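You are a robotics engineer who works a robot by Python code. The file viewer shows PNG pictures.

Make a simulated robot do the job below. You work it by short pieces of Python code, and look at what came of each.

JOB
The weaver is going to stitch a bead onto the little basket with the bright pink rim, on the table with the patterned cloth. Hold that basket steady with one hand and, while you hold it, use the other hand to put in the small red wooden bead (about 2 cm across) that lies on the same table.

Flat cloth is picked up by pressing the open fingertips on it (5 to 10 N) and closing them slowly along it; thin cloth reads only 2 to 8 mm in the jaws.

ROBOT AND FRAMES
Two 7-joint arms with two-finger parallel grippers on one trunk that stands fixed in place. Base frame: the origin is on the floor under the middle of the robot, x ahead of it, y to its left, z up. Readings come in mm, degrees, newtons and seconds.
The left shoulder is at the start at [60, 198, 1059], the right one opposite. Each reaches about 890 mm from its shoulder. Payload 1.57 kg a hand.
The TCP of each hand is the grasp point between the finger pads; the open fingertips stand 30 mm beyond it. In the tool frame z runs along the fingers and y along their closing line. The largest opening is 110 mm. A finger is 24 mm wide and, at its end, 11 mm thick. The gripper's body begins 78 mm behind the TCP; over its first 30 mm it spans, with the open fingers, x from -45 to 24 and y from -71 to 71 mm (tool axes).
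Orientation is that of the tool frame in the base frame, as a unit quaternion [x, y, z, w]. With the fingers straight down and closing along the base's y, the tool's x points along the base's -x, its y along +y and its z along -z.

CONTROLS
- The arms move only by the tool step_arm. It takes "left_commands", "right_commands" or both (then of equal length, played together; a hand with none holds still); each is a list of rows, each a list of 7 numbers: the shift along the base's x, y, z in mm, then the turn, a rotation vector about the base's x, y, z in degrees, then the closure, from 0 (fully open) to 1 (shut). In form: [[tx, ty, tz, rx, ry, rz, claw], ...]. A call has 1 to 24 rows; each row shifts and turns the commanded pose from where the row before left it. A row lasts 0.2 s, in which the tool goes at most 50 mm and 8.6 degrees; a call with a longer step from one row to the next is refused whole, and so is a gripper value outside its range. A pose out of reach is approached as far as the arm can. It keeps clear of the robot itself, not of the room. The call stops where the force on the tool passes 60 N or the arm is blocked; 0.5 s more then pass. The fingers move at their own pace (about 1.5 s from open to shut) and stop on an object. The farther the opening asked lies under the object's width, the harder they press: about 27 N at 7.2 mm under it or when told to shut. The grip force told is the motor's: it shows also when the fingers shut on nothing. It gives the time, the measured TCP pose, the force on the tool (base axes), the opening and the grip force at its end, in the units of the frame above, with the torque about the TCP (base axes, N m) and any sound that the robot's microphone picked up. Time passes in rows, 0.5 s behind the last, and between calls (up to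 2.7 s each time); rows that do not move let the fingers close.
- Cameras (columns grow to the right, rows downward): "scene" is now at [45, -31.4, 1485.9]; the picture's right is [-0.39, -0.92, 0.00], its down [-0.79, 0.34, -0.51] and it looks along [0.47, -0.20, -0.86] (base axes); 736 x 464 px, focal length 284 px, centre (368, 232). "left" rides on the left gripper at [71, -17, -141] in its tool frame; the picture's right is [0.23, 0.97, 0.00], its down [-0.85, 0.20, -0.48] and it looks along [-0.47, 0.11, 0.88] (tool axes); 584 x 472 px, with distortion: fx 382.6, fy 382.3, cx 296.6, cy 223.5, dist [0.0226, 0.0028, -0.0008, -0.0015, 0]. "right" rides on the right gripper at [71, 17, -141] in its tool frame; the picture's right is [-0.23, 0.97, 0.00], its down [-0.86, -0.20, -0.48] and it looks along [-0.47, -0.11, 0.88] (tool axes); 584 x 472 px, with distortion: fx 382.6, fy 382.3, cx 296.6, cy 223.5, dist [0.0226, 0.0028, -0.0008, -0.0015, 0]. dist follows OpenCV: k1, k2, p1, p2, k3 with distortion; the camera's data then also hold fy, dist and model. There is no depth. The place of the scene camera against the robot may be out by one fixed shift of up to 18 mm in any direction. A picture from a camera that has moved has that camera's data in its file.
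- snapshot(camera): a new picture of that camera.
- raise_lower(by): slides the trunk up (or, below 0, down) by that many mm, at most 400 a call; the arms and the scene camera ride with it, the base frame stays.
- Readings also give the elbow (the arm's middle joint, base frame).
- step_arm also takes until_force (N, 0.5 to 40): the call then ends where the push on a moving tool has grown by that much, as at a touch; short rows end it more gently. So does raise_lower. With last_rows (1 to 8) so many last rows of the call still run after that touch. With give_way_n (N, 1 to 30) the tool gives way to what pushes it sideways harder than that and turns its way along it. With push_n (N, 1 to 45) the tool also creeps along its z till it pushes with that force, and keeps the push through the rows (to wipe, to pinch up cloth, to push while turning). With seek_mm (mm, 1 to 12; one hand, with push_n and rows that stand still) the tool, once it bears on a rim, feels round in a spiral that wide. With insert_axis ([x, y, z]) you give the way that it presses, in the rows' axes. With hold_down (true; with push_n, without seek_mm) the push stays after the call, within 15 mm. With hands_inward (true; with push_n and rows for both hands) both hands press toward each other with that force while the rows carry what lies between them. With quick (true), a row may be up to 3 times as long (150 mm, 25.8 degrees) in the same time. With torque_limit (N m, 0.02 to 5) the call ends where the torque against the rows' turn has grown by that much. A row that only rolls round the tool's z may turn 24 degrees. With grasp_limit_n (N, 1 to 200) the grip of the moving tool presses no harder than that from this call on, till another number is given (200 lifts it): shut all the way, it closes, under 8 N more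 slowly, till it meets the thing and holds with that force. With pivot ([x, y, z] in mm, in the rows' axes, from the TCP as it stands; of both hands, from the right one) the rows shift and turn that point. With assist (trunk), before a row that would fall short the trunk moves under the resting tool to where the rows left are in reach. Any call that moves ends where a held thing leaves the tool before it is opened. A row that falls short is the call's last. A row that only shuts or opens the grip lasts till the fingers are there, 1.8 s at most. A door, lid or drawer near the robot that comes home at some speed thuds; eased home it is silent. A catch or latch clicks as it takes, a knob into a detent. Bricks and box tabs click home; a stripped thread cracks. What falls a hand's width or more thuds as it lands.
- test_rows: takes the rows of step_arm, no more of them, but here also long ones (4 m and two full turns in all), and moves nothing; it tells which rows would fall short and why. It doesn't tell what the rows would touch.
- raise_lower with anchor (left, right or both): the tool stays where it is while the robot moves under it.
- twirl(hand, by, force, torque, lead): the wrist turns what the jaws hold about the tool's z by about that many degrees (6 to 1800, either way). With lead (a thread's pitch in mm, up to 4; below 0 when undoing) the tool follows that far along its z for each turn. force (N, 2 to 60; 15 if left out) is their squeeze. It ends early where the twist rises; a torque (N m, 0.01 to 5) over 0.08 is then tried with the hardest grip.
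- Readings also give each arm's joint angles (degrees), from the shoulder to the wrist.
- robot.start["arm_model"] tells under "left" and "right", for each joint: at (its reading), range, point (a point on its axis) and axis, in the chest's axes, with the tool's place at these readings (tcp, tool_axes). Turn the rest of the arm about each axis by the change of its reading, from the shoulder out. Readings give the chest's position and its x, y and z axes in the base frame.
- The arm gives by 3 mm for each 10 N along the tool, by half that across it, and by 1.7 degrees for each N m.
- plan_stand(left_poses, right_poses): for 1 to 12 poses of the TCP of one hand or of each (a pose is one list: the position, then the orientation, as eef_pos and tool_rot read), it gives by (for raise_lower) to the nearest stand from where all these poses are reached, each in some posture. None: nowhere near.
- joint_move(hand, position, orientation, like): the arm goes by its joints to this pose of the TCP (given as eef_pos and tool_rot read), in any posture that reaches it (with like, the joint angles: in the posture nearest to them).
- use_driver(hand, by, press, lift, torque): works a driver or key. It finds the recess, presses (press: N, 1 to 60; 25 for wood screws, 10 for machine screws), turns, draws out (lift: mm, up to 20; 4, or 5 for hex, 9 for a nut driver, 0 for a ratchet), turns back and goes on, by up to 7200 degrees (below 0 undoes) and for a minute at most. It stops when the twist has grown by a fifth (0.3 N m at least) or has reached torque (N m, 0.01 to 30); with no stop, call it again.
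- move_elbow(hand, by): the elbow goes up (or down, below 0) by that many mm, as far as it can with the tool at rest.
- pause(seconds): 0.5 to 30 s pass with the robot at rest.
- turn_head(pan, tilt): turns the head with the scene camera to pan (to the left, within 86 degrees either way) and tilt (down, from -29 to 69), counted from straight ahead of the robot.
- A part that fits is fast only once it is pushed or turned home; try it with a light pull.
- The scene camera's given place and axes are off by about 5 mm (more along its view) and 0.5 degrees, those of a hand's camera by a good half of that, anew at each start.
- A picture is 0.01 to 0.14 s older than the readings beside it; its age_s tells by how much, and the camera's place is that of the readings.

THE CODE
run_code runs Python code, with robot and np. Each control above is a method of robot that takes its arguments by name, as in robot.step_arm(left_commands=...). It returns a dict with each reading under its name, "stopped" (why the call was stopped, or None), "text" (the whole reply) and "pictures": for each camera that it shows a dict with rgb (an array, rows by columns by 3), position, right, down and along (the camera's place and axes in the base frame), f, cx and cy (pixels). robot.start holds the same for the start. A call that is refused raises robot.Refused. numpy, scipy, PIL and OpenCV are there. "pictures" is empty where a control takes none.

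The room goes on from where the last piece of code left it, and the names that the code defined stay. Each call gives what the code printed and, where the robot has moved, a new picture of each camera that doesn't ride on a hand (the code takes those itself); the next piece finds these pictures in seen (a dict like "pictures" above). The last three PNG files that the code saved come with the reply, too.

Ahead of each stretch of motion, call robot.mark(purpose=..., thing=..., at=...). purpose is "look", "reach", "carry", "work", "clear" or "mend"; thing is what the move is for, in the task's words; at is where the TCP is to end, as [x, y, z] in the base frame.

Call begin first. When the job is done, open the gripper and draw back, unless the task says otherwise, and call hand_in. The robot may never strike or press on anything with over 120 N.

Request:
begin()

```text
The code runs in /workdir/runs/start0.
time: 0.0
left_eef_pos: [515.6, 138.3, 1082.9]
left_tool_rot: [0.0, 1.0, -0.001, 0.0]
left_force: [0.1, -0.5, 0.3]
left_torque: [0.02, -0.02, -0.01]
left_opening: 109.8
left_grip_force: 0.1
left_joint angles: [-48.2, 25.1, -40.9, 83.1, -3.7, 80.8, 10.3]
left_elbow: [179.3, 193.5, 1344.5]
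right_eef_pos: [493.2, -281.4, 1016.7]
right_tool_rot: [0.0, 1.0, 0.001, 0.0]
right_force: [0.6, -0.8, 0.1]
right_torque: [-0.03, 0.02, 0.0]
right_opening: 110.1
right_grip_force: 0.1
right_joint angles: [-26.9, 14.6, -32.8, 96.2, -12.9, 70.1, -0.7]
right_elbow: [163.6, -269.0, 1342.7]
trunk travel left (down, up): [-507.0, 83.0]
chest position: [1.7, -0.0, 1058.5]
chest axes: [[1.0, 0.0, -0.0017], [0.0, 1.0, 0.0004], [0.0017, -0.0004, 1.0]]
head pan, tilt: [-23.0, 59.1]
at 0 s; pictures: scene
```

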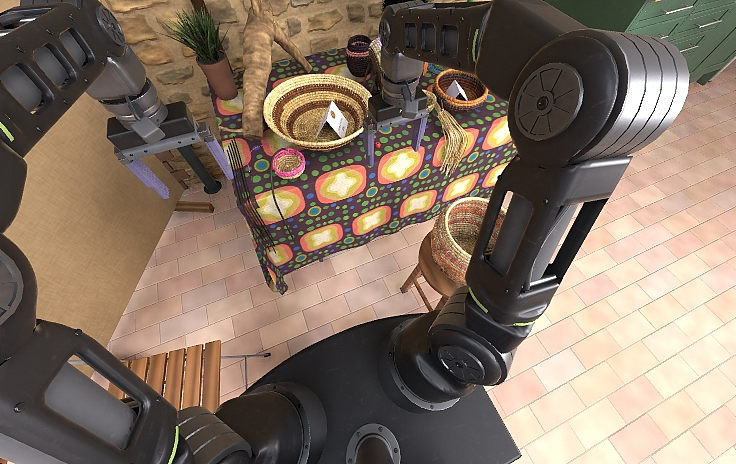

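```python
from PIL import Image
import cv2
def save(p,name,crop=None,scale=1):
    im=Image.fromarray(p['rgb'])
    if crop: im=im.crop(crop)
    if scale!=1: im=im.resize((int(im.width*scale),int(im.height*scale)),Image.BICUBIC)
    im.save(name)
S0=robot.snapshot(camera='scene')['pictures']['scene']
L0=robot.snapshot(camera='left')['pictures']['left']
R0=robot.snapshot(camera='right')['pictures']['right']
for p in (S0,L0,R0): print({k:v for k,v in p.items() if k!='rgb'})
save(S0,'s.png',(200,30,530,300),4)
save(L0,'l.png',None,2); save(R0,'r.png',None,2)
print(robot.start['arm_model'])
```

```text
{'position': array([  45. ,  -31.4, 1485.9]), 'right': array([-3.910e-01, -9.204e-01,  3.000e-04]), 'down': array([-0.7904,  0.3356, -0.5125]), 'along': array([ 0.4716, -0.2006, -0.8587]), 'f': 284.3, 'cx': 368.0, 'cy': 232.0, 'age_s': 0.02}
{'position': array([ 444.9,  120.5, 1223.9]), 'right': array([-0.2276,  0.9737, -0.0015]), 'down': array([0.8546, 0.2005, 0.479 ]), 'along': array([ 0.4667,  0.1077, -0.8778]), 'f': 382.6, 'cx': 296.6, 'cy': 223.5, 'fy': 382.3, 'dist': array([ 0.0226,  0.0028, -0.0008, -0.0015,  0.    ]), 'model': 'radial', 'age_s': 0.034}
{'position': array([ 423.4, -265.7, 1157.1]), 'right': array([ 2.273e-01,  9.738e-01, -1.000e-04]), 'down': array([ 0.8555, -0.1997,  0.4777]), 'along': array([ 0.4652, -0.1087, -0.8785]), 'f': 382.6, 'cx': 296.6, 'cy': 223.5, 'fy': 382.3, 'dist': array([ 0.0226,  0.0028, -0.0008, -0.0015,  0.    ]), 'model': 'radial', 'age_s': 0.044}
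{'left': {'at': [-48.19, 25.15, -40.93, 83.06, -3.67, 80.75, 10.27], 'range': [[-129.0, 129.0], [-84.0, 118.0], [-147.0, 147.0], [2.0, 147.0], [-164.0, 164.0], [-81.0, 81.0], [-172.0, 172.0]], 'point': [[58.5, 143.8, -150.3], [58.2, 198.8, 0.3], [84.3, 200.1, 88.9], [179.1, 196.5, 285.9], [289.2, 178.8, 304.6], [510.6, 138.8, 268.9], [510.9, 138.7, 198.9]], 'axis': [[-0.0016, 0.3433, 0.9393], [0.7458, 0.6261, -0.2276], [-0.2817, -0.0132, -0.9594], [0.168, 0.9838, -0.0629], [-0.9718, 0.1759, 0.1569], [0.1782, 0.984, 0.0003], [-0.0039, 0.0004, 1.0]], 'slides': [False, False, False, False, False, False, False], 'tcp': [511.5, 138.7, 25.9], 'tool_axes': [[-1.0, -0.0001, -0.0039], [-0.0001, 1.0, -0.0004], [0.0039, -0.0004, -1.0]]}, 'right': {'at': [-26.89, 14.59, -32.82, 96.16, -12.87, 70.15, -0.73], 'range': [[-129.0, 129.0], [-84.0, 118.0], [-147.0, 147.0], [2.0, 147.0], [-164.0, 164.0], [-81.0, 81.0], [-172.0, 172.0]], 'point': [[58.5, -143.1, -150.2], [58.2, -198.0, 0.4], [78.8, -218.8, 88.1], [162.0, -268.5, 284.0], [274.6, -277.9, 281.0], [489.1, -280.6, 204.2], [489.3, -280.6, 134.2]], 'axis': [[0.0016, 0.3425, -0.9395], [-0.4528, 0.8379, 0.3047], [0.223, -0.2245, 0.9486], [0.0873, 0.9738, 0.2099], [0.9414, -0.0117, -0.3371], [0.0125, 0.9999, 0.0002], [0.0026, 0.0001, -1.0]], 'slides': [False, False, False, False, False, False, False], 'tcp': [489.7, -280.5, -38.8], 'tool_axes': [[-1.0, -0.0003, -0.0026], [-0.0003, 1.0, 0.0001], [0.0026, 0.0001, -1.0]]}}
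at 0 s; pictures: s.png, l.png, r.png
```

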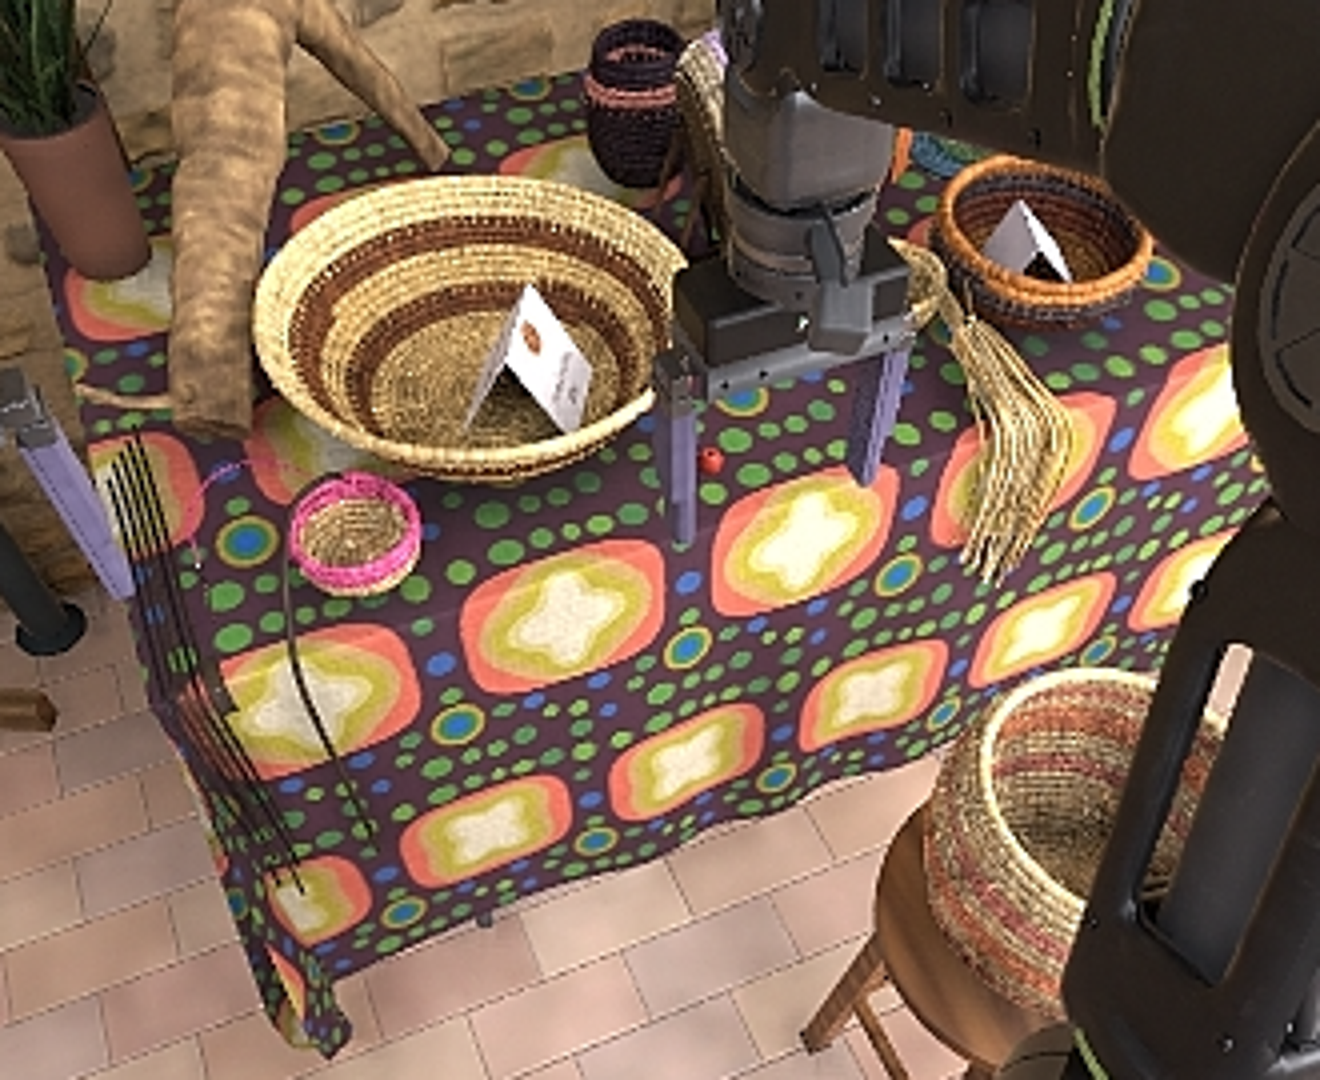

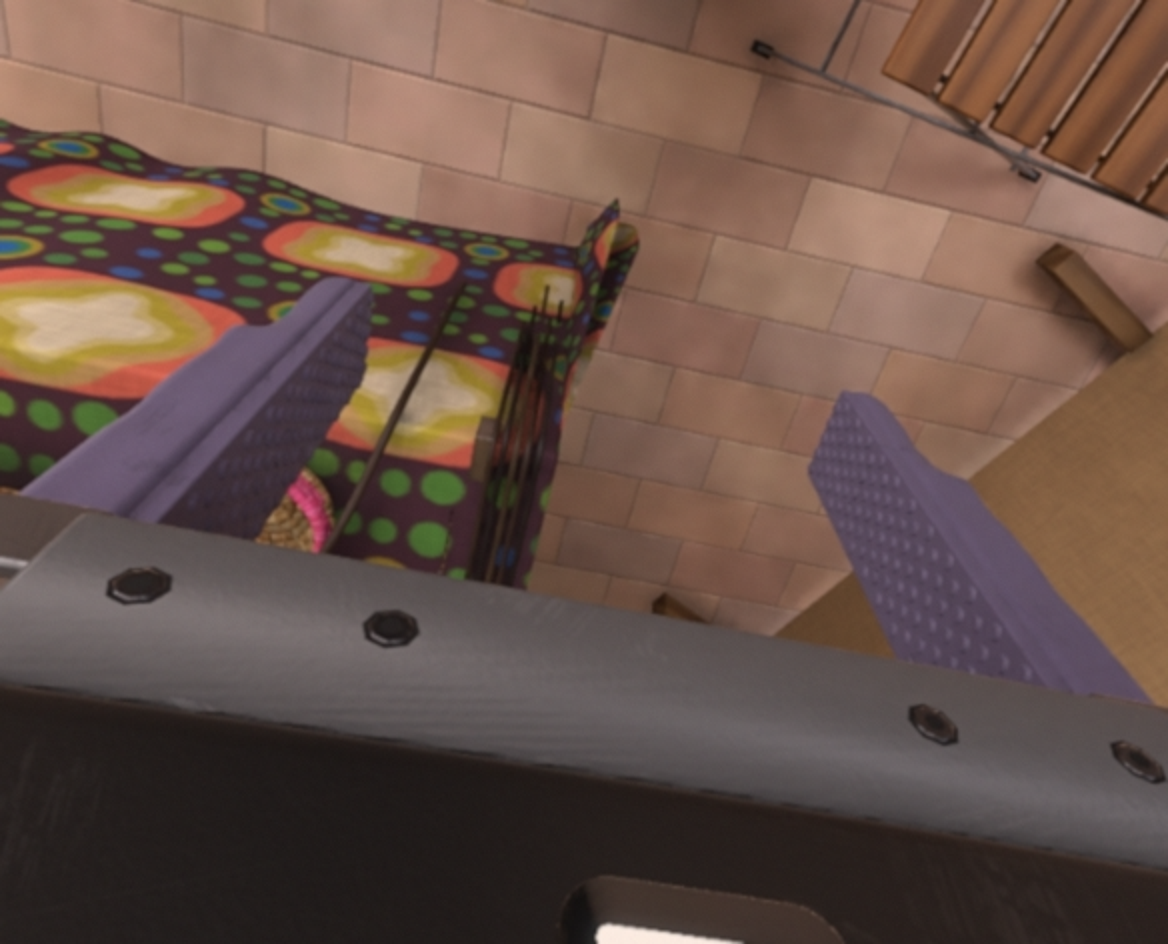

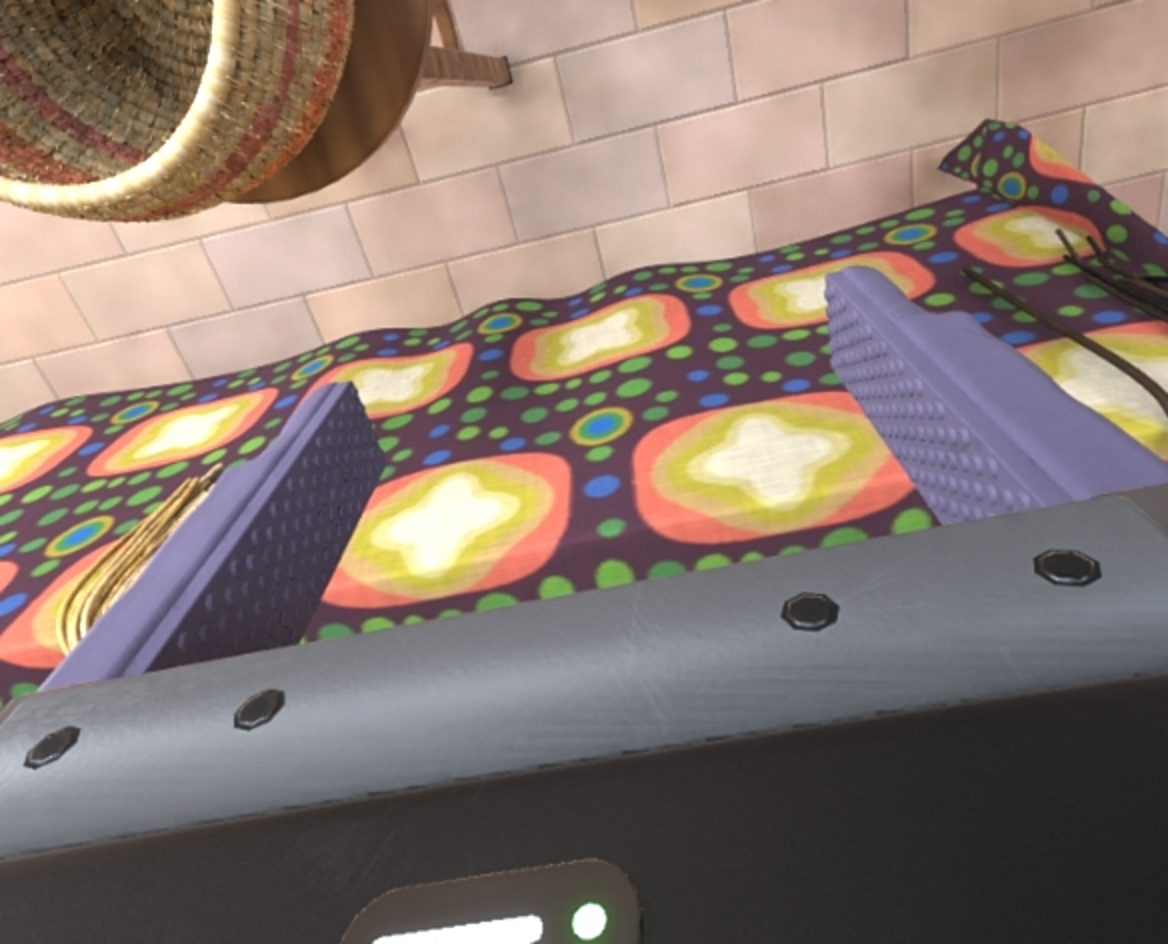

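```python
from scipy.spatial.transform import Rotation as Rot
def ray(p,u,v):
    if 'dist' in p:
        K=np.array([[p['f'],0,p['cx']],[0,p['fy'],p['cy']],[0,0,1]])
        x,y=cv2.undistortPoints(np.array([[[u,v]]],float),K,np.array(p['dist']))[0,0]
    else: x,y=(u-p['cx'])/p['f'],(v-p['cy'])/p['f']
    d=np.array(p['along'])+x*np.array(p['right'])+y*np.array(p['down'])
    return np.array(p['position'],float),d/np.linalg.norm(d)
def onz(p,u,v,z):
    o,d=ray(p,u,v); return o+d*(z-o[2])/d[2]
def tri(*obs):
    A=np.zeros((3,3));b=np.zeros(3);rs=[ray(*o) for o in obs]
    for o,d in rs:
        M=np.eye(3)-np.outer(d,d);A+=M;b+=M@o
    X=np.linalg.solve(A,b)
    return X.round(1),[round(float(np.linalg.norm(np.cross(X-o,d))),1) for o,d in rs]
def proj(p,X):
    X=np.atleast_2d(X)-np.array(p['position'])
    c=np.stack([X@p['right'],X@p['down'],X@p['along']],1)
    K=np.array([[p['f'],0,p['cx']],[0,p.get('fy',p['f']),p['cy']],[0,0,1]])
    return cv2.projectPoints(c,np.zeros(3),np.zeros(3),K,np.array(p.get('dist',np.zeros(5)),float))[0][:,0]
def sz(u,v): return (200+u/4-.5,30+v/4-.5)
def h(u,v): return (u/2-.5,v/2-.5)
print('blue',tri((S0,*sz(688,582)),(R0,*h(601,487))))
print('ring',tri((S0,*sz(686,648)),(R0,*h(601,426))))
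print('green',tri((S0,*sz(461,572)),(R0,*h(912,523))))
print('green L',tri((S0,*sz(461,572)),(L0,*h(95,415))))
print('green L',tri((S0,*sz(235,635)),(L0,*h(442,487))))
print('green L',tri((S0,*sz(229,594)),(L0,*h(428,540))))
print('green L',tri((S0,*sz(274,621)),(L0,*h(395,483))))
print('green L',tri((S0,*sz(266,584)),(L0,*h(382,531))))
save(S0,'s.png',(225,120,335,210),10)
save(S0,'s2.png',(330,100,440,190),10)
save(L0,'l.png',(0,130,300,330),4)
```

```text
blue (array([ 703.5, -325.8,  689.3]), [0.4, 0.4])
ring (array([ 703.4, -324.9,  593.6]), [0.5, 0.5])
green (array([ 743.6, -128.7,  745. ]), [1.2, 1.2])
green L (array([ 714. , -127.2,  790.3]), [9.3, 9.3])
green L (array([780.7,  72.9, 711.9]), [3.0, 3.0])
green L (array([841.2,  68.6, 701.2]), [2.0, 2.0])
green L (array([786.1,  37.4, 709.7]), [1.9, 1.9])
green L (array([832.3,  33.3, 710.4]), [0.4, 0.4])
at 0 s; pictures: s.png, s2.png, l.png
```

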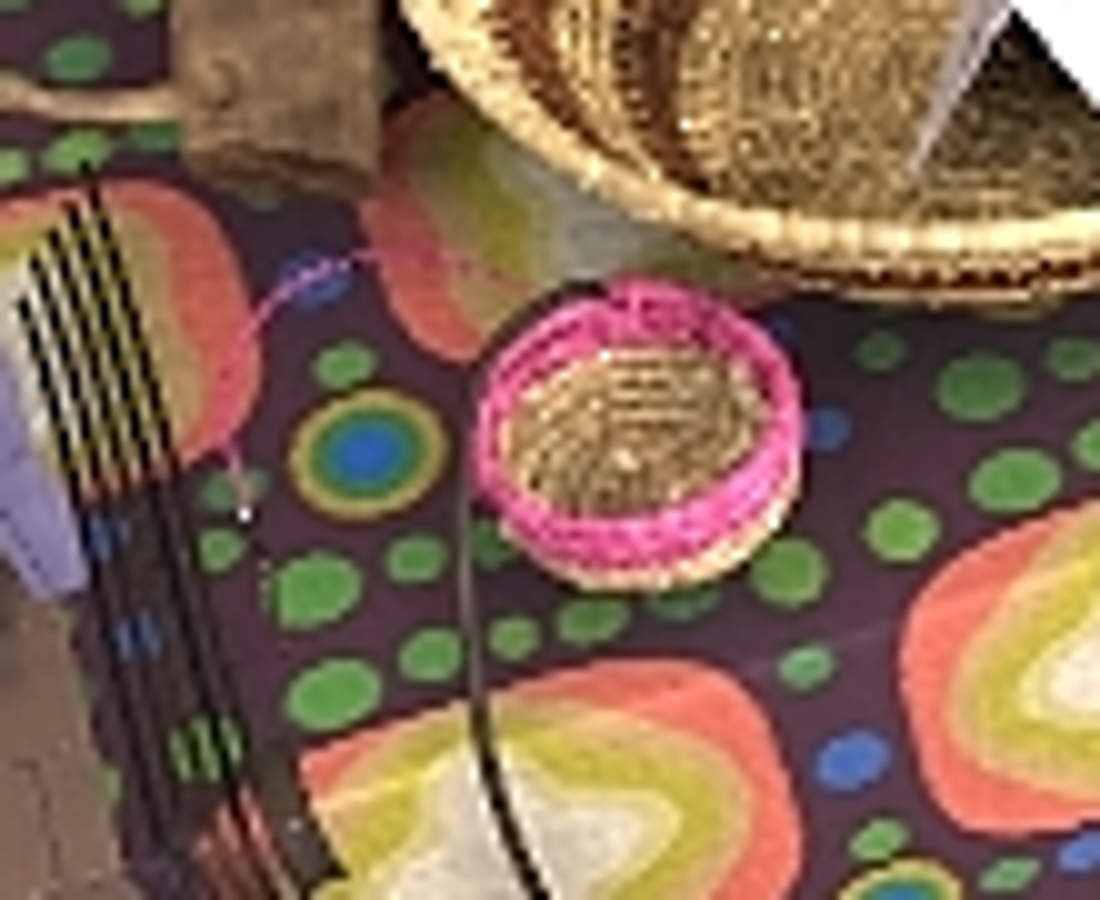

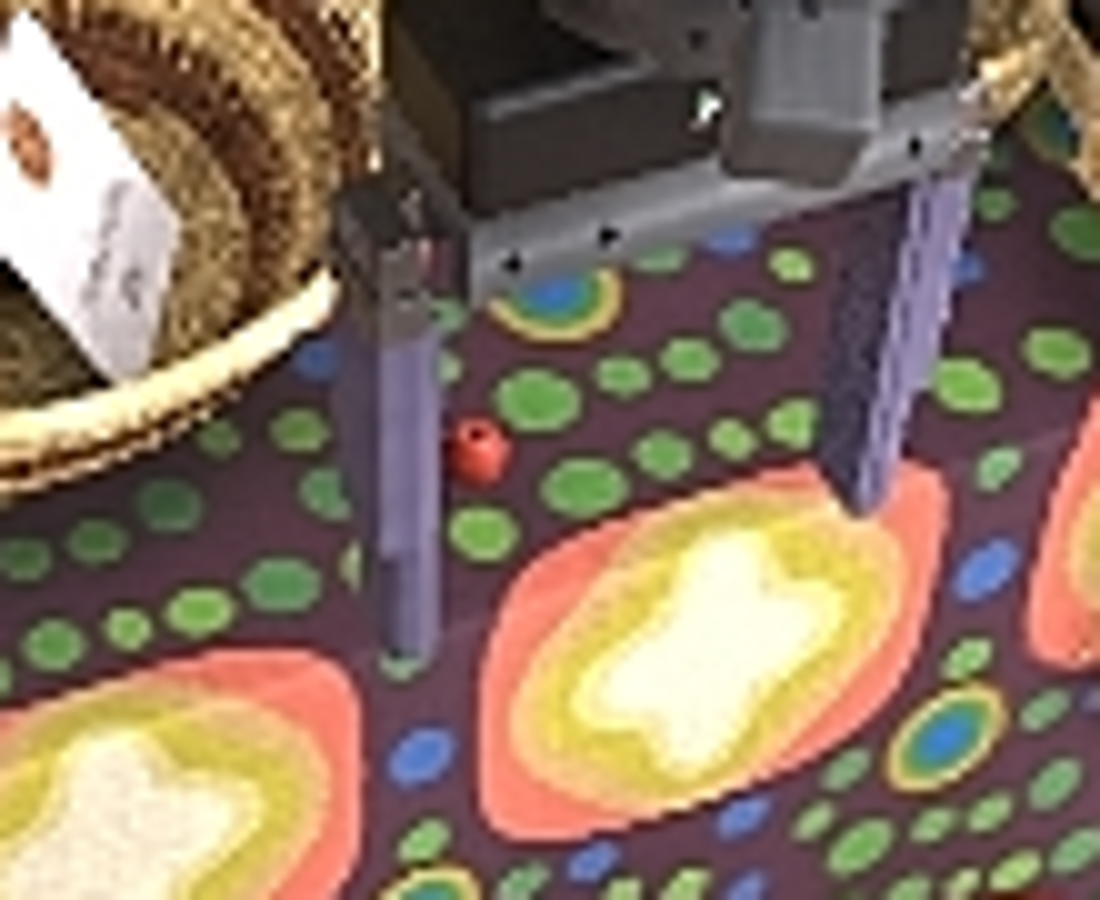

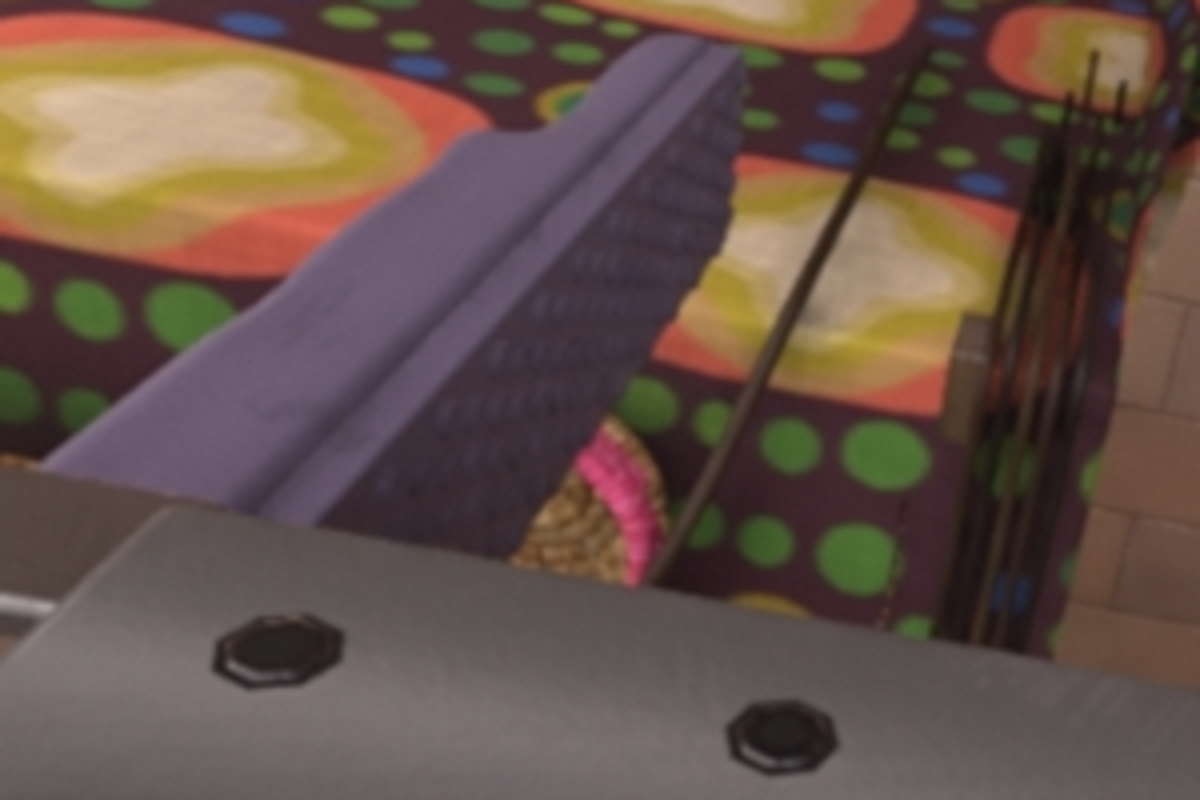

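```python
from scipy.optimize import least_squares
def s1(u,v): return (225+u/10-.5,120+v/10-.5)
def s2(u,v): return (330+u/10-.5,100+v/10-.5)
def l4(u,v): return (u/4-.5,130+v/4-.5)
F={
'ringA':dict(S=sz(595,841),L=h(283,204),R=h(697,283)),
'ringB':dict(S=sz(402,912),L=h(483,251),R=h(910,233)),
'ringC':dict(S=sz(776,777),L=h(68,148),R=h(498,323)),
'ringD':dict(S=sz(686,648),R=h(601,426)),
'ringE':dict(S=s2(945,738),R=h(83,536)),
'ringF':dict(S=sz(943,713),R=h(313,366)),
'blue':dict(S=s2(421,758),R=h(601,487)),
'g1':dict(S=s1(333,693),L=l4(885,456)),
'g2':dict(S=s1(316,590),L=l4(857,558)),
'g3':dict(S=s1(431,654),L=l4(790,445)),
'g4':dict(S=s1(416,558),L=l4(765,541)),
'g5':dict(S=s1(1015,481),L=l4(190,316)),
'g6':dict(S=s2(53,645),L=l4(88,310)),
'chairfoot':dict(S=(267,354),L=h(762,48)),
'stool':dict(S=(403,290),R=h(505,72)),
}
cams=dict(S=S0,L=L0,R=R0)
def adj(p,x):
    q=dict(p);R=Rot.from_rotvec(np.radians(x[3:6])).as_matrix()
    q['position']=p['position']+x[:3]
    for k in('right','down','along'): q[k]=R@p[k]
    return q
names=list(F)
X0=np.concatenate([tri(*[(cams[c],*uv) for c,uv in F[n].items()])[0] for n in names])
def res(x):
    cs={c:adj(cams[c],x[6*i:6*i+6]) for i,c in enumerate('SLR')}
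    r=[x[:3]/10,x[3:6]/.4,x[6:9]/2,x[9:12]/.25,x[12:15]/2,x[15:18]/.25]
    for j,n in enumerate(names):
        for c,uv in F[n].items(): r.append((proj(cs[c],x[18+3*j:21+3*j])[0]-uv)/(.5 if j<13 else 1.5))
    return np.concatenate(r)
sol=least_squares(res,np.r_[np.zeros(18),X0]);x=sol.x
print(sol.cost,x[:18].reshape(3,6).round(2))
for j,n in enumerate(names): print(n,x[18+3*j:21+3*j].round(1))
Sc=adj(S0,x[:6])
for zt in (720,730,740):
    print(zt,'bead',onz(Sc,*s2(478,452),zt+10).round(),'rim',[onz(Sc,*s1(*uv),zt+50).round() for uv in[(475,440),(803,420),(640,280),(620,545)]])
```

```text
505.88708326187174 [[ 60.46 -96.88  55.45   1.37   3.53   3.97]
 [  6.43  -3.42  14.43  -0.67  -0.15  -0.28]
 [ -8.85   7.3  -16.65  -1.93  -1.71  -0.82]]
ringA [ 730.6 -234.2  241. ]
ringB [734.9  19.6 222.3]
ringC [ 720.8 -479.7  256.7]
ringD [ 602.1 -310.7  789.5]
ringE [ 492.  -405.9  996.5]
ringF [ 673.8 -656.8  390.4]
blue [ 528.  -289.2  963.7]
g1 [827.3  58.1 667.7]
g2 [879.4  53.9 672.6]
g3 [824.9  18.7 677.2]
g4 [873.3  14.2 681.3]
g5 [ 796.5 -203.5  713.2]
g6 [ 801.  -238.8  715.7]
chairfoot [ 420.   395.6 -298.9]
stool [ 471.8 -444.6  -92.2]
720 bead [ 837. -418.  730.] rim [array([839., -29., 770.]), array([ 810., -138.,  770.]), array([893., -98., 770.]), array([777., -67., 770.])]
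730 bead [ 828. -415.  740.] rim [array([829., -30., 780.]), array([ 801., -138.,  780.]), array([883., -98., 780.]), array([769., -68., 780.])]
740 bead [ 819. -411.  750.] rim [array([820., -31., 790.]), array([ 792., -138.,  790.]), array([872., -99., 790.]), array([760., -69., 790.])]
at 0 s; pictures: none, as the robot has not moved
```

```python
for n in names: print(n,tri(*[(cams[c],*uv) for c,uv in F[n].items()]))
for n in names[:3]: print(n,'LR',tri(*[(cams[c],*F[n][c]) for c in 'LR']))
save(S0,'s.png',(100,180,500,440),3)
```

```text
ringA (array([ 711.5, -207. ,  262.8]), [3.5, 3.3, 4.3])
ringB (array([707.7,  38. , 271.2]), [2.8, 4.2, 4.6])
ringC (array([ 707.6, -452.4,  260.2]), [5.5, 3.8, 5.4])
ringD (array([ 703.4, -324.9,  593.6]), [0.5, 0.5])
ringE (array([ 457.2, -362. , 1000.4]), [47.7, 47.7])
ringF (array([ 686. , -669.7,  316.5]), [2.8, 2.8])
blue (array([ 705. , -326.5,  686.2]), [0.1, 0.1])
g1 (array([781.6,  74.3, 710.2]), [1.8, 1.8])
g2 (array([835.2,  70. , 706.6]), [1.1, 1.1])
g3 (array([782.8,  38.2, 713.4]), [1.5, 1.5])
g4 (array([832.5,  33.1, 710.3]), [1.1, 1.1])
g5 (array([ 770.4, -175. ,  723.9]), [1.2, 1.2])
g6 (array([ 777.4, -210.9,  721.4]), [0.9, 0.9])
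chairfoot (array([ 4.177e+02,  3.482e+02, -2.000e-01]), [7.0, 7.0])
stool (array([ 442. , -395.3,   37.4]), [5.9, 5.9])
ringA LR (array([ 712.3, -206.2,  257. ]), [3.2, 3.2])
ringB LR (array([708.6,  39.9, 267.1]), [4.1, 4.1])
ringC LR (array([ 709. , -454.5,  248.8]), [3.3, 3.3])
at 0 s; pictures: s.png
```

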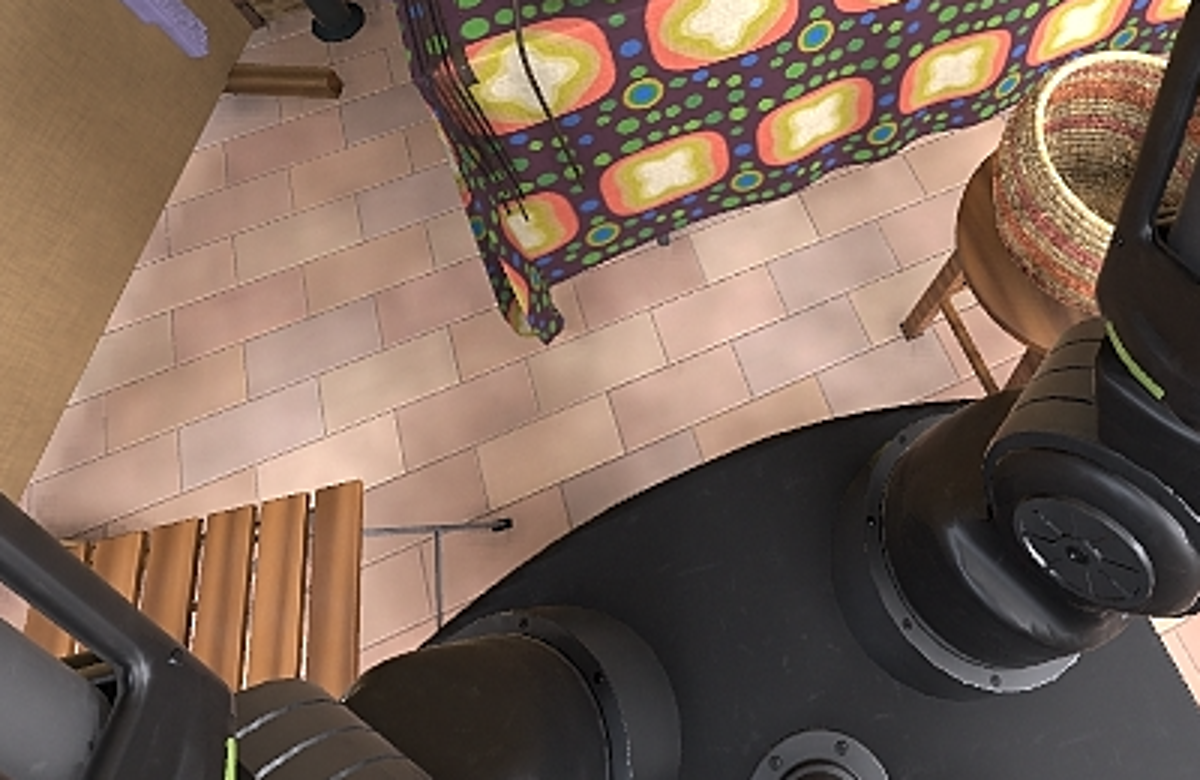

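```python
F['ringE']=dict(S=s2(945,738),R=h(83,536))
print(F['ringE'],sz(897,575),proj(S0,[700,-570,590]),proj(R0,[700,-570,590])*2)
F.pop('ringE');names=list(F)
X0=np.concatenate([tri(*[(cams[c],*uv) for c,uv in F[n].items()])[0] for n in names])
sol=least_squares(res,np.r_[np.zeros(18),X0],loss='soft_l1',f_scale=2);x=sol.x
print(sol.cost,x[:18].reshape(3,6).round(2))
for j,n in enumerate(names): print(n,x[18+3*j:21+3*j].round(1))
Sc=adj(S0,x[:6])
for zt in (710,720,730,740):
    print(zt,'bead',onz(Sc,*s2(478,452),zt+10).round(),'rim',[onz(Sc,*s1(*uv),zt+50).round() for uv in[(475,440),(803,420),(640,280),(620,545)]])
```

```text
{'S': (424.0, 173.3), 'R': (41.0, 267.5)} (423.75, 173.25) [[425.36414775 174.64454242]] [[321.37505259 477.74035508]]
5.008522631834296 [[-1.75  3.87  3.07  0.24  0.09 -0.17]
 [-0.4  -0.17 -0.46 -0.07  0.16  0.06]
 [ 0.47  0.01  0.34  0.03 -0.21 -0.02]]
ringA [ 711.3 -205.7  262.2]
ringB [707.7  39.6 270.8]
ringC [ 707.6 -451.9  256.3]
ringD [ 719.3 -327.9  567.2]
ringF [ 704.3 -688.5  271.6]
blue [ 722.2 -329.6  662.4]
g1 [767.5  76.5 725.8]
g2 [818.2  72.2 724. ]
g3 [769.5  41.3 727.8]
g4 [817.   36.3 725.8]
g5 [ 762.1 -169.4  731.5]
g6 [ 769.6 -205.3  728.5]
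chairfoot [412.7 349.5  15.3]
stool [ 449.7 -396.1   -7.6]
710 bead [ 807. -391.  720.] rim [array([828.,   2., 760.]), array([ 792., -105.,  760.]), array([882., -71., 760.]), array([761., -32., 760.])]
720 bead [ 797. -386.  730.] rim [array([817.,   2., 770.]), array([ 782., -104.,  770.]), array([870., -71., 770.]), array([751., -32., 770.])]
730 bead [ 787. -382.  740.] rim [array([807.,   1., 780.]), array([ 771., -103.,  780.]), array([859., -70., 780.]), array([741., -31., 780.])]
740 bead [ 777. -377.  750.] rim [array([796.,   1., 790.]), array([ 761., -102.,  790.]), array([847., -69., 790.]), array([731., -31., 790.])]
at 0 s; pictures: none, as the robot has not moved
```

```python
st=robot.start
def box_edges(lo,hi):
    import itertools
    P=[np.array(c) for c in itertools.product(*zip(lo,hi))]
    return [(a,b) for i,a in enumerate(P) for b in P[i+1:] if (a!=b).sum()==1]
def overlay(p,name,polys,crop=None,scale=2):
    H,W=p['rgb'].shape[:2]; crop=crop or (0,0,W,H)
    im=np.array(Image.fromarray(p['rgb']).crop(crop).resize((int((crop[2]-crop[0])*scale),int((crop[3]-crop[1])*scale)),Image.BICUBIC))
    for P,col in polys:
        uv=(proj(p,np.array(P,float))+.5-crop[:2])*scale
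        cv2.polylines(im,[uv.round().astype(np.int32)],False,col,1,cv2.LINE_AA)
    Image.fromarray(im).save(name)
for hand,crop in(('left',(80,60,260,220)),('right',(340,40,460,180))):
    T=np.array(st[hand+'_eef_pos']);R=Rot.from_quat(st[hand+'_tool_rot'])
    pl=[([T+R.apply(a),T+R.apply(b)],(0,255,0)) for a,b in box_edges((-45,-71,-108),(24,71,-78))]
    for s in(1,-1): pl+=[([T+R.apply(a),T+R.apply(b)],(255,255,0)) for a,b in box_edges((-12,55*s,-78),(12,66*s,30))]
    overlay(Sc,hand+'.png',pl,crop,7)
for z in (800,830,860):
    P=np.array([onz(Sc,*sz(*uv),z) for uv in[(255,310),(290,390),(370,445),(480,465),(580,445),(650,405),(685,265),(600,200),(460,177),(330,205)]])
    A=np.c_[2*P[:,:2],np.ones(len(P))];c=np.linalg.lstsq(A,(P[:,:2]**2).sum(1),rcond=None)[0]
    print(z,c[:2].round(),np.sqrt(c[2]+c[0]**2+c[1]**2).round())
def ori(head,tilt,roll=0):
    return Rot.from_euler('z',head,degrees=True)*Rot.from_euler('y',-tilt,degrees=True)*Rot.from_quat([0,1,0,0])*Rot.from_euler('z',roll,degrees=True)
def pose(p,R): return [float(v) for v in p]+[float(v) for v in R.as_quat()]
for t in (20,25,30,35,40,45):
    R=ori(-12,t);p=np.array([790,-383,737])-22*R.apply([0,0,1])
    print(t,robot.plan_stand(right_poses=[pose(p,R)])['text'])
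for hd in(-20,-40,-55):
  for t in (35,45,55):
    R=ori(hd,t);a=np.radians(hd+90);p=np.array([797+52*np.cos(a),-51+52*np.sin(a),777])-15*R.apply([0,0,1])
    print(hd,t,robot.plan_stand(left_poses=[pose(p,R)])['text'])
```

```text
800 [1011. -235.] 214.0
830 [ 969. -226.] 205.0
860 [ 927. -217.] 195.0
20 by: None
25 by: None
30 by: None
35 by: -100.0
40 by: -100.0
45 by: -100.0
-20 35 by: None
-20 45 by: -100.0
-20 55 by: -100.0
-40 35 by: None
-40 45 by: None
-40 55 by: -100.0
-55 35 by: None
-55 45 by: None
-55 55 by: None
at 0 s; pictures: scene, left.png, right.png
```

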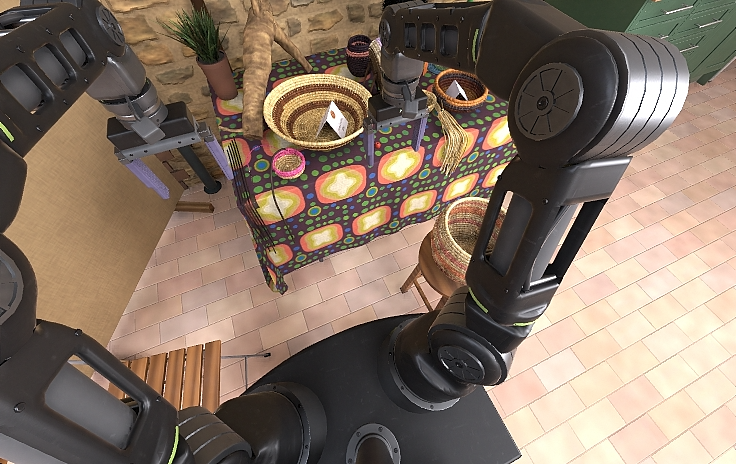

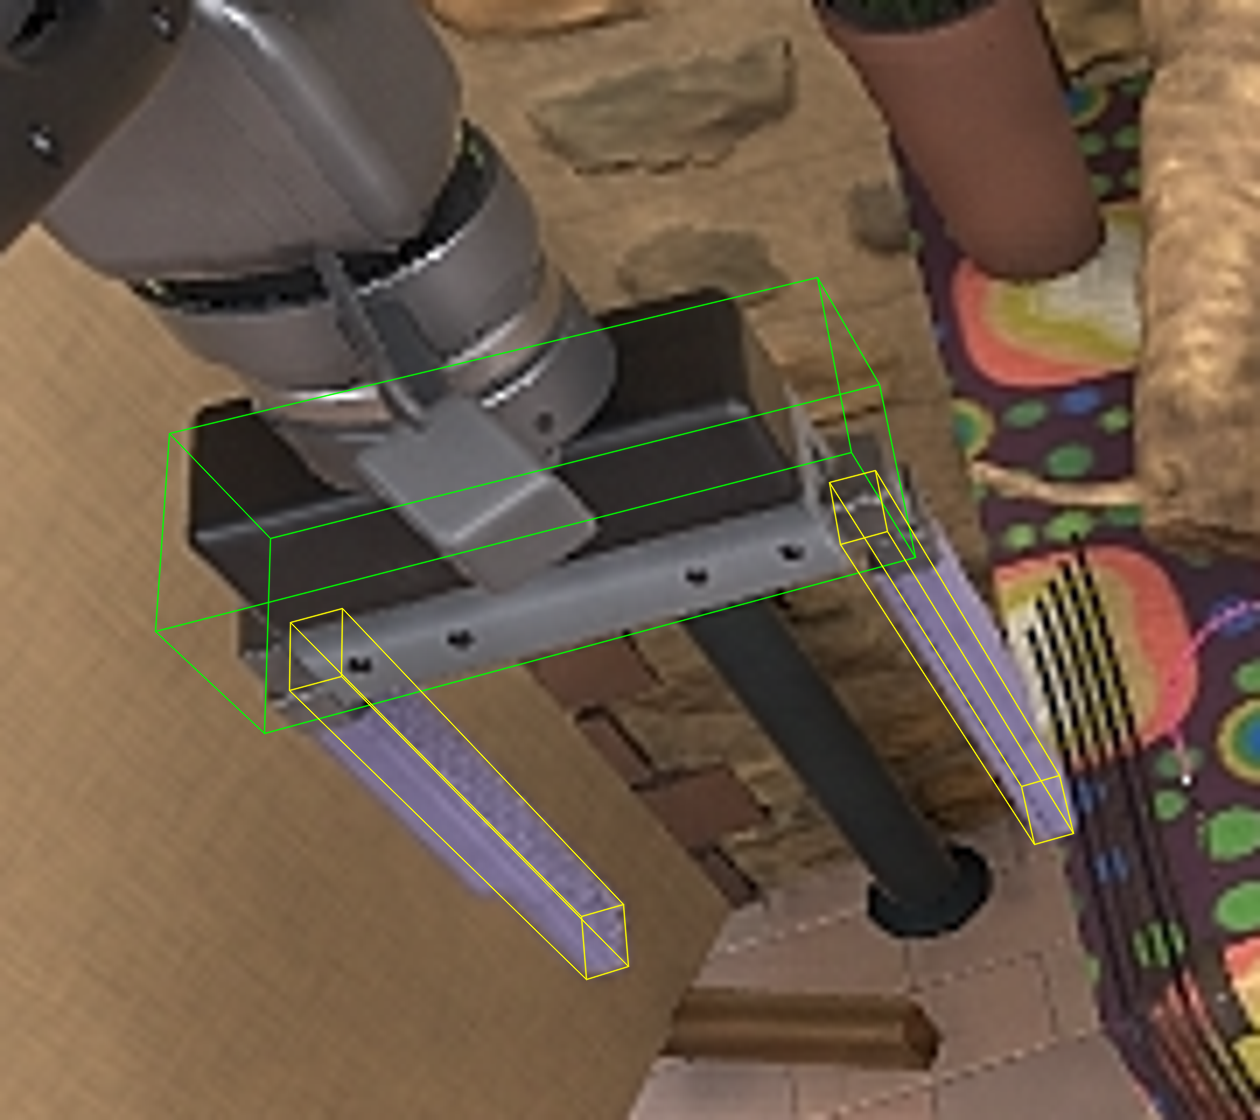

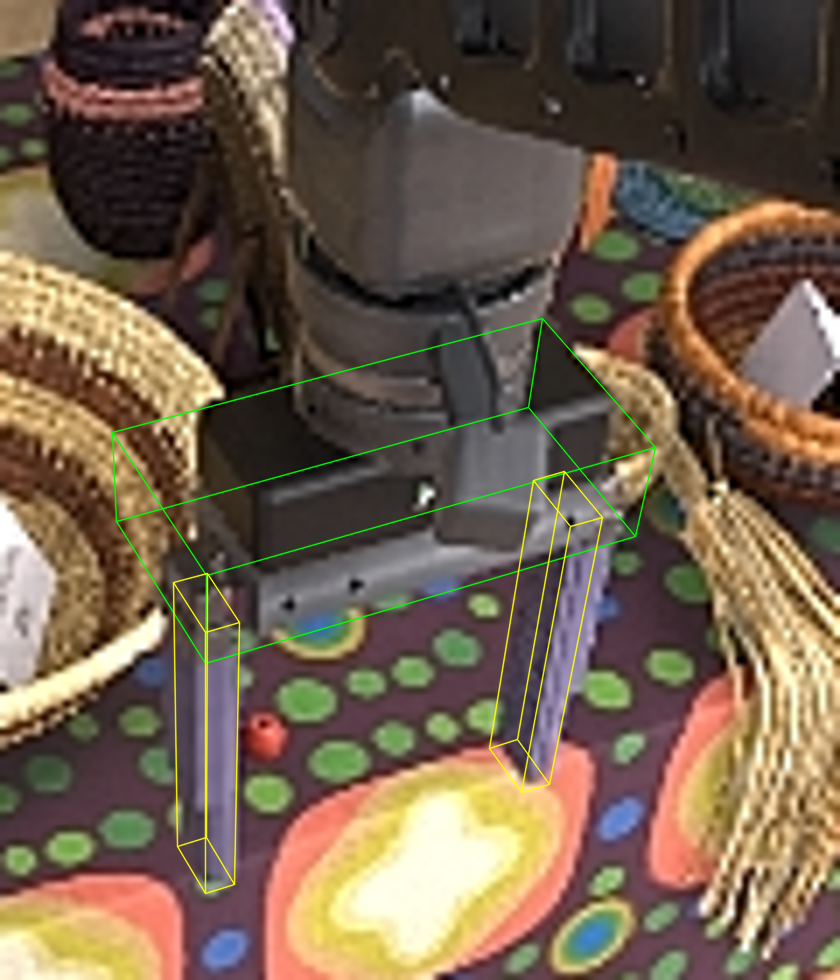

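```python
AM=st['arm_model']
def fk(hand,q,chest=np.array([1.7,0,958.5])):
    m=AM[hand];R=np.eye(3);t=np.zeros(3);pts=[]
    for i in range(7):
        p=np.array(m['point'][i]);a=np.array(m['axis'][i]);pts.append(R@p+t)
        Ri=Rot.from_rotvec(a/np.linalg.norm(a)*np.radians(q[i]-m['at'][i])).as_matrix()
        t=t+R@(p-Ri@p);R=R@Ri
    Cx=np.array(st['chest axes']).T
    return Cx@(R@np.array(m['tcp'])+t)+chest,Cx@R@np.array(m['tool_axes']).T,np.array(pts)@Cx.T+chest
for e in(2,10,20,30,40,50):
    q=list(AM['left']['at']);q[3]=e;_,_,P=fk('left',q);print(e,np.linalg.norm(P[5]-P[1]).round(1),end='; ')
SH=dict(left=np.array([60,198.8,959]),right=np.array([60,-198,959]))
def wd(hand,p,R): return np.linalg.norm(p-243*R.apply([0,0,1])-SH[hand])
print()
for t in (30,31,32,33,34,35):
    R=ori(-14,t);p=np.array([790,-383,737])-22*R.apply([0,0,1])
    print(t,wd('right',p,R).round(),robot.plan_stand(right_poses=[pose(p,R)])['text'])
for z in(790,800,815,830):
    print(z,onz(L0,*l4(15,457),z).round())
    P=np.array([onz(Sc,*sz(*uv),z) for uv in[(255,310),(290,390),(370,445),(480,465),(580,445),(650,405),(685,265),(600,200),(460,177),(330,205)]])
    A=np.c_[2*P[:,:2],np.ones(len(P))];c=np.linalg.lstsq(A,(P[:,:2]**2).sum(1),rcond=None)[0]
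    print(c[:2].round(),np.sqrt(c[2]+c[0]**2+c[1]**2).round(),np.linalg.norm(onz(L0,*l4(15,457),z)[:2]-c[:2]).round())
```

```text
2 644.2; 10 646.9; 20 645.8; 30 639.8; 40 629.0; 50 613.4; 
30 621.0 by: None
31 617.0 by: None
32 613.0 by: -100.0
33 609.0 by: -100.0
34 605.0 by: -100.0
35 601.0 by: -100.0
790 [ 793. -193.  790.]
[1026. -238.] 217.0 237.0
800 [ 785. -186.  800.]
[1011. -235.] 214.0 232.0
815 [ 773. -175.  815.]
[ 990. -230.] 209.0 224.0
830 [ 761. -164.  830.]
[ 969. -226.] 205.0 217.0
at 0 s; pictures: scene
```

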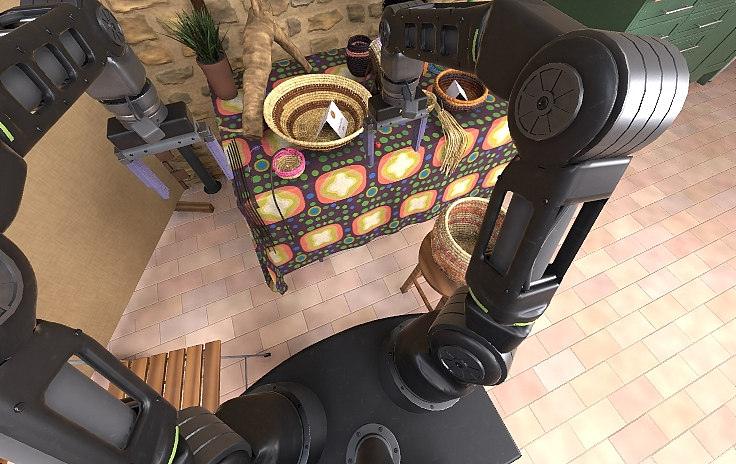

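```python
def gboxes(hand,w):
    cy=-17 if hand=='left' else 17
    B=[]
    for s in(1,-1):
        for (z0,z1,th) in((5,30,11),(-78,5,19)):
            ys=sorted([s*w/2,s*(w/2+th)]);B.append(((-12,ys[0],z0),(12,ys[1],z1)))
    hw=max(57,w/2+16)
    B+=[((-45,-hw,-120),(24,hw,-78)),((-36,-36,-200),(36,36,-120)),((-45,-45,-290),(45,45,-200)),((35,cy-20,-180),(92,cy+20,-128))]
    return [(np.array(a,float),np.array(b,float)) for a,b in B]
def bpts(B,step=9):
    out=[]
    for lo,hi in B:
        ax=[np.linspace(l,u,max(2,int(np.ceil((u-l)/step))+1)) for l,u in zip(lo,hi)]
        G=np.stack(np.meshgrid(*ax),-1).reshape(-1,3)
        out.append(G[((G==lo)|(G==hi)).sum(1)>=2])
    return np.concatenate(out)
def sdf(P,B,T,R):
    Q=R.inv().apply(P-T);d=np.full(len(Q),1e9)
    for lo,hi in B:
        q=np.maximum(lo-Q,Q-hi);d=np.minimum(d,np.linalg.norm(np.maximum(q,0),axis=1)+np.minimum(q.max(1),0))
    return d
def circ(c,r,n=72):
    a=np.linspace(0,2*np.pi,n+1);return np.array(c)+r*np.c_[np.cos(a),np.sin(a),0*a]
BL,BR=gboxes('left',10),gboxes('right',27)
PL,PR=bpts(BL),bpts(BR)
C=np.array([797,-51,773.]);Rr=52;BIG=circ([966,-225,830],207,240);BIG=BIG[BIG[:,0]<950]
def ev(v):
    hL,tL,hR,tR,ro,bx,by,bz=v
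    RL=ori(hL,tL);a=np.radians(hL+90);TL=C+Rr*np.array([np.cos(a),np.sin(a),0])-12*RL.apply([0,0,1])
    RR=ori(hR,tR,ro);TR=np.array([bx,by,bz])-RR.apply([4,0,23])
    dh=min(sdf(TR+RR.apply(PR),BL,TL,RL).min(),sdf(TL+RL.apply(PL),BR,TR,RR).min())
    return dict(hands=dh,rim=sdf(circ(C,Rr),BR,TR,RR).min()-5,bigR=sdf(BIG,BR,TR,RR).min()-8,bigL=sdf(BIG,BL,TL,RL).min()-8,wL=wd('left',TL,RL),wR=wd('right',TR,RR))
from scipy.optimize import minimize
def cost(v,bz):
    e=ev(list(v)+[bz]);m=np.array([e['hands']-12,e['rim']*1.5,e['bigR']-6,e['bigL']-6,(628-e['wL']),(628-e['wR']),60-v[1]+8])
    return np.log(np.exp(-m/2).sum())*2
for bz in(750,765):
  for ro in(0,-80,80):
    r=minimize(cost,[-30,52,20,48,ro,795,-55],args=(bz,),method='Nelder-Mead',options=dict(maxfev=700,initial_simplex=np.array([-30,52,20,48,ro,795,-55])+np.r_[np.zeros((1,7)),8*np.eye(7)]))
    print(bz,r.x.round(),{k:round(float(v)) for k,v in ev(list(r.x)+[bz]).items()})
```

```text
750 [-48.  68.  24.  41.  -0. 795. -52.] {'hands': 12, 'rim': 0, 'bigR': 7, 'bigL': 47, 'wL': 624, 'wR': 582}
750 [ -28.   48.   26.   56. -104.  797.  -78.] {'hands': 31, 'rim': 8, 'bigR': 25, 'bigL': 53, 'wL': 606, 'wR': 542}
750 [-18.  49.  22.  61.  81. 794. -65.] {'hands': 28, 'rim': 8, 'bigR': 24, 'bigL': 57, 'wL': 588, 'wR': 528}
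765 [-43.  59.  28.  40.  -4. 788. -58.] {'hands': 17, 'rim': 2, 'bigR': 12, 'bigL': 49, 'wL': 619, 'wR': 581}
765 [-46.  64.  12.  37. -59. 802. -60.] {'hands': 15, 'rim': 2, 'bigR': 8, 'bigL': 48, 'wL': 622, 'wR': 596}
765 [-24.  64.  11.  31.  83. 801. -55.] {'hands': 15, 'rim': 2, 'bigR': 10, 'bigL': 55, 'wL': 565, 'wR': 620}
at 0 s; pictures: none, as the robot has not moved
```

```python
WALL=np.concatenate([circ(C-[0,0,d],r,48) for d,r in((0,52),(10,54),(20,54),(30,49),(38,38))])
def ev(v):
    hL,tL,hR,tR,ro,bx,by,bz=v
    RL=ori(hL,tL);a=np.radians(hL+90);TL=C+Rr*np.array([np.cos(a),np.sin(a),0])-12*RL.apply([0,0,1])
    RR=ori(hR,tR,ro);TR=np.array([bx,by,bz])-RR.apply([4,0,23])
    dh=min(sdf(TR+RR.apply(PR),BL,TL,RL).min(),sdf(TL+RL.apply(PL),BR,TR,RR).min())
    return dict(hands=dh,rim=sdf(WALL,BR,TR,RR).min()-5,bigR=sdf(BIG,BR,TR,RR).min()-8,bigL=sdf(BIG,BL,TL,RL).min()-8,wL=wd('left',TL,RL),wR=wd('right',TR,RR))
for bz in(755,765,775):
  for ro in(0,-50,-90,60):
    v0=np.array([-35,55,25,38,ro,795,-52])
    r=minimize(cost,v0,args=(bz,),method='Nelder-Mead',options=dict(maxfev=600,initial_simplex=v0+np.r_[np.zeros((1,7)),6*np.eye(7)]))
    print(bz,r.x.round(),{k:round(float(v)) for k,v in ev(list(r.x)+[bz]).items()})
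def rows_to(p0,R0_,p1,R1,n,c):
    rv=np.degrees((R1*R0_.inv()).as_rotvec())/n;d=(np.array(p1)-p0)/n
    return [[*map(float,d),*map(float,rv),c] for _ in range(n)]
for t in (24,27,30,33):
    R=ori(-14,t);p=np.array([790,-383,737])-22*R.apply([0,0,1])
    print(t,wd('right',p,R).round(),robot.test_rows(right_commands=rows_to(np.array(st['right_eef_pos']),Rot.from_quat(st['right_tool_rot']),p+[0,0,100],R,10,0))['text'])
```

```text
755 [-46.  63.  23.  43.  -8. 796. -57.] {'hands': 13, 'rim': 1, 'bigR': 10, 'bigL': 48, 'wL': 623, 'wR': 578}
755 [-45.  61.  16.  42. -44. 812. -61.] {'hands': 16, 'rim': 2, 'bigR': 8, 'bigL': 49, 'wL': 621, 'wR': 588}
755 [-26.  67.  26.  33. -79. 807. -59.] {'hands': 11, 'rim': 0, 'bigR': 6, 'bigL': 54, 'wL': 565, 'wR': 623}
755 [-47.  64.   7.  29.  47. 796. -57.] {'hands': 9, 'rim': -2, 'bigR': 19, 'bigL': 48, 'wL': 624, 'wR': 626}
765 [-43.  59.  32.  36.   5. 783. -56.] {'hands': 17, 'rim': 3, 'bigR': 11, 'bigL': 49, 'wL': 619, 'wR': 598}
765 [-44.  60.  19.  39. -38. 799. -59.] {'hands': 17, 'rim': 3, 'bigR': 10, 'bigL': 49, 'wL': 619, 'wR': 588}
765 [-34.  64.  24.  31. -77. 798. -58.] {'hands': 13, 'rim': 1, 'bigR': 8, 'bigL': 52, 'wL': 586, 'wR': 621}
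765 [-23.  62.  16.  31.  71. 804. -58.] {'hands': 14, 'rim': 2, 'bigR': 12, 'bigL': 56, 'wL': 566, 'wR': 622}
775 [-41.  57.  29.  41.  -0. 778. -57.] {'hands': 21, 'rim': 5, 'bigR': 16, 'bigL': 50, 'wL': 616, 'wR': 572}
775 [-43.  59.  17.  40. -38. 793. -57.] {'hands': 18, 'rim': 4, 'bigR': 13, 'bigL': 50, 'wL': 618, 'wR': 578}
775 [-30.  64.  21.  35. -98. 804. -64.] {'hands': 14, 'rim': 3, 'bigR': 9, 'bigL': 53, 'wL': 576, 'wR': 605}
775 [-23.  63.  12.  31.  55. 803. -64.] {'hands': 17, 'rim': 3, 'bigR': 14, 'bigL': 56, 'wL': 564, 'wR': 620}
24 646.0 every row is in reach
27 633.0 every row is in reach
30 621.0 every row is in reach
33 609.0 every row is in reach
at 0 s; pictures: scene
```

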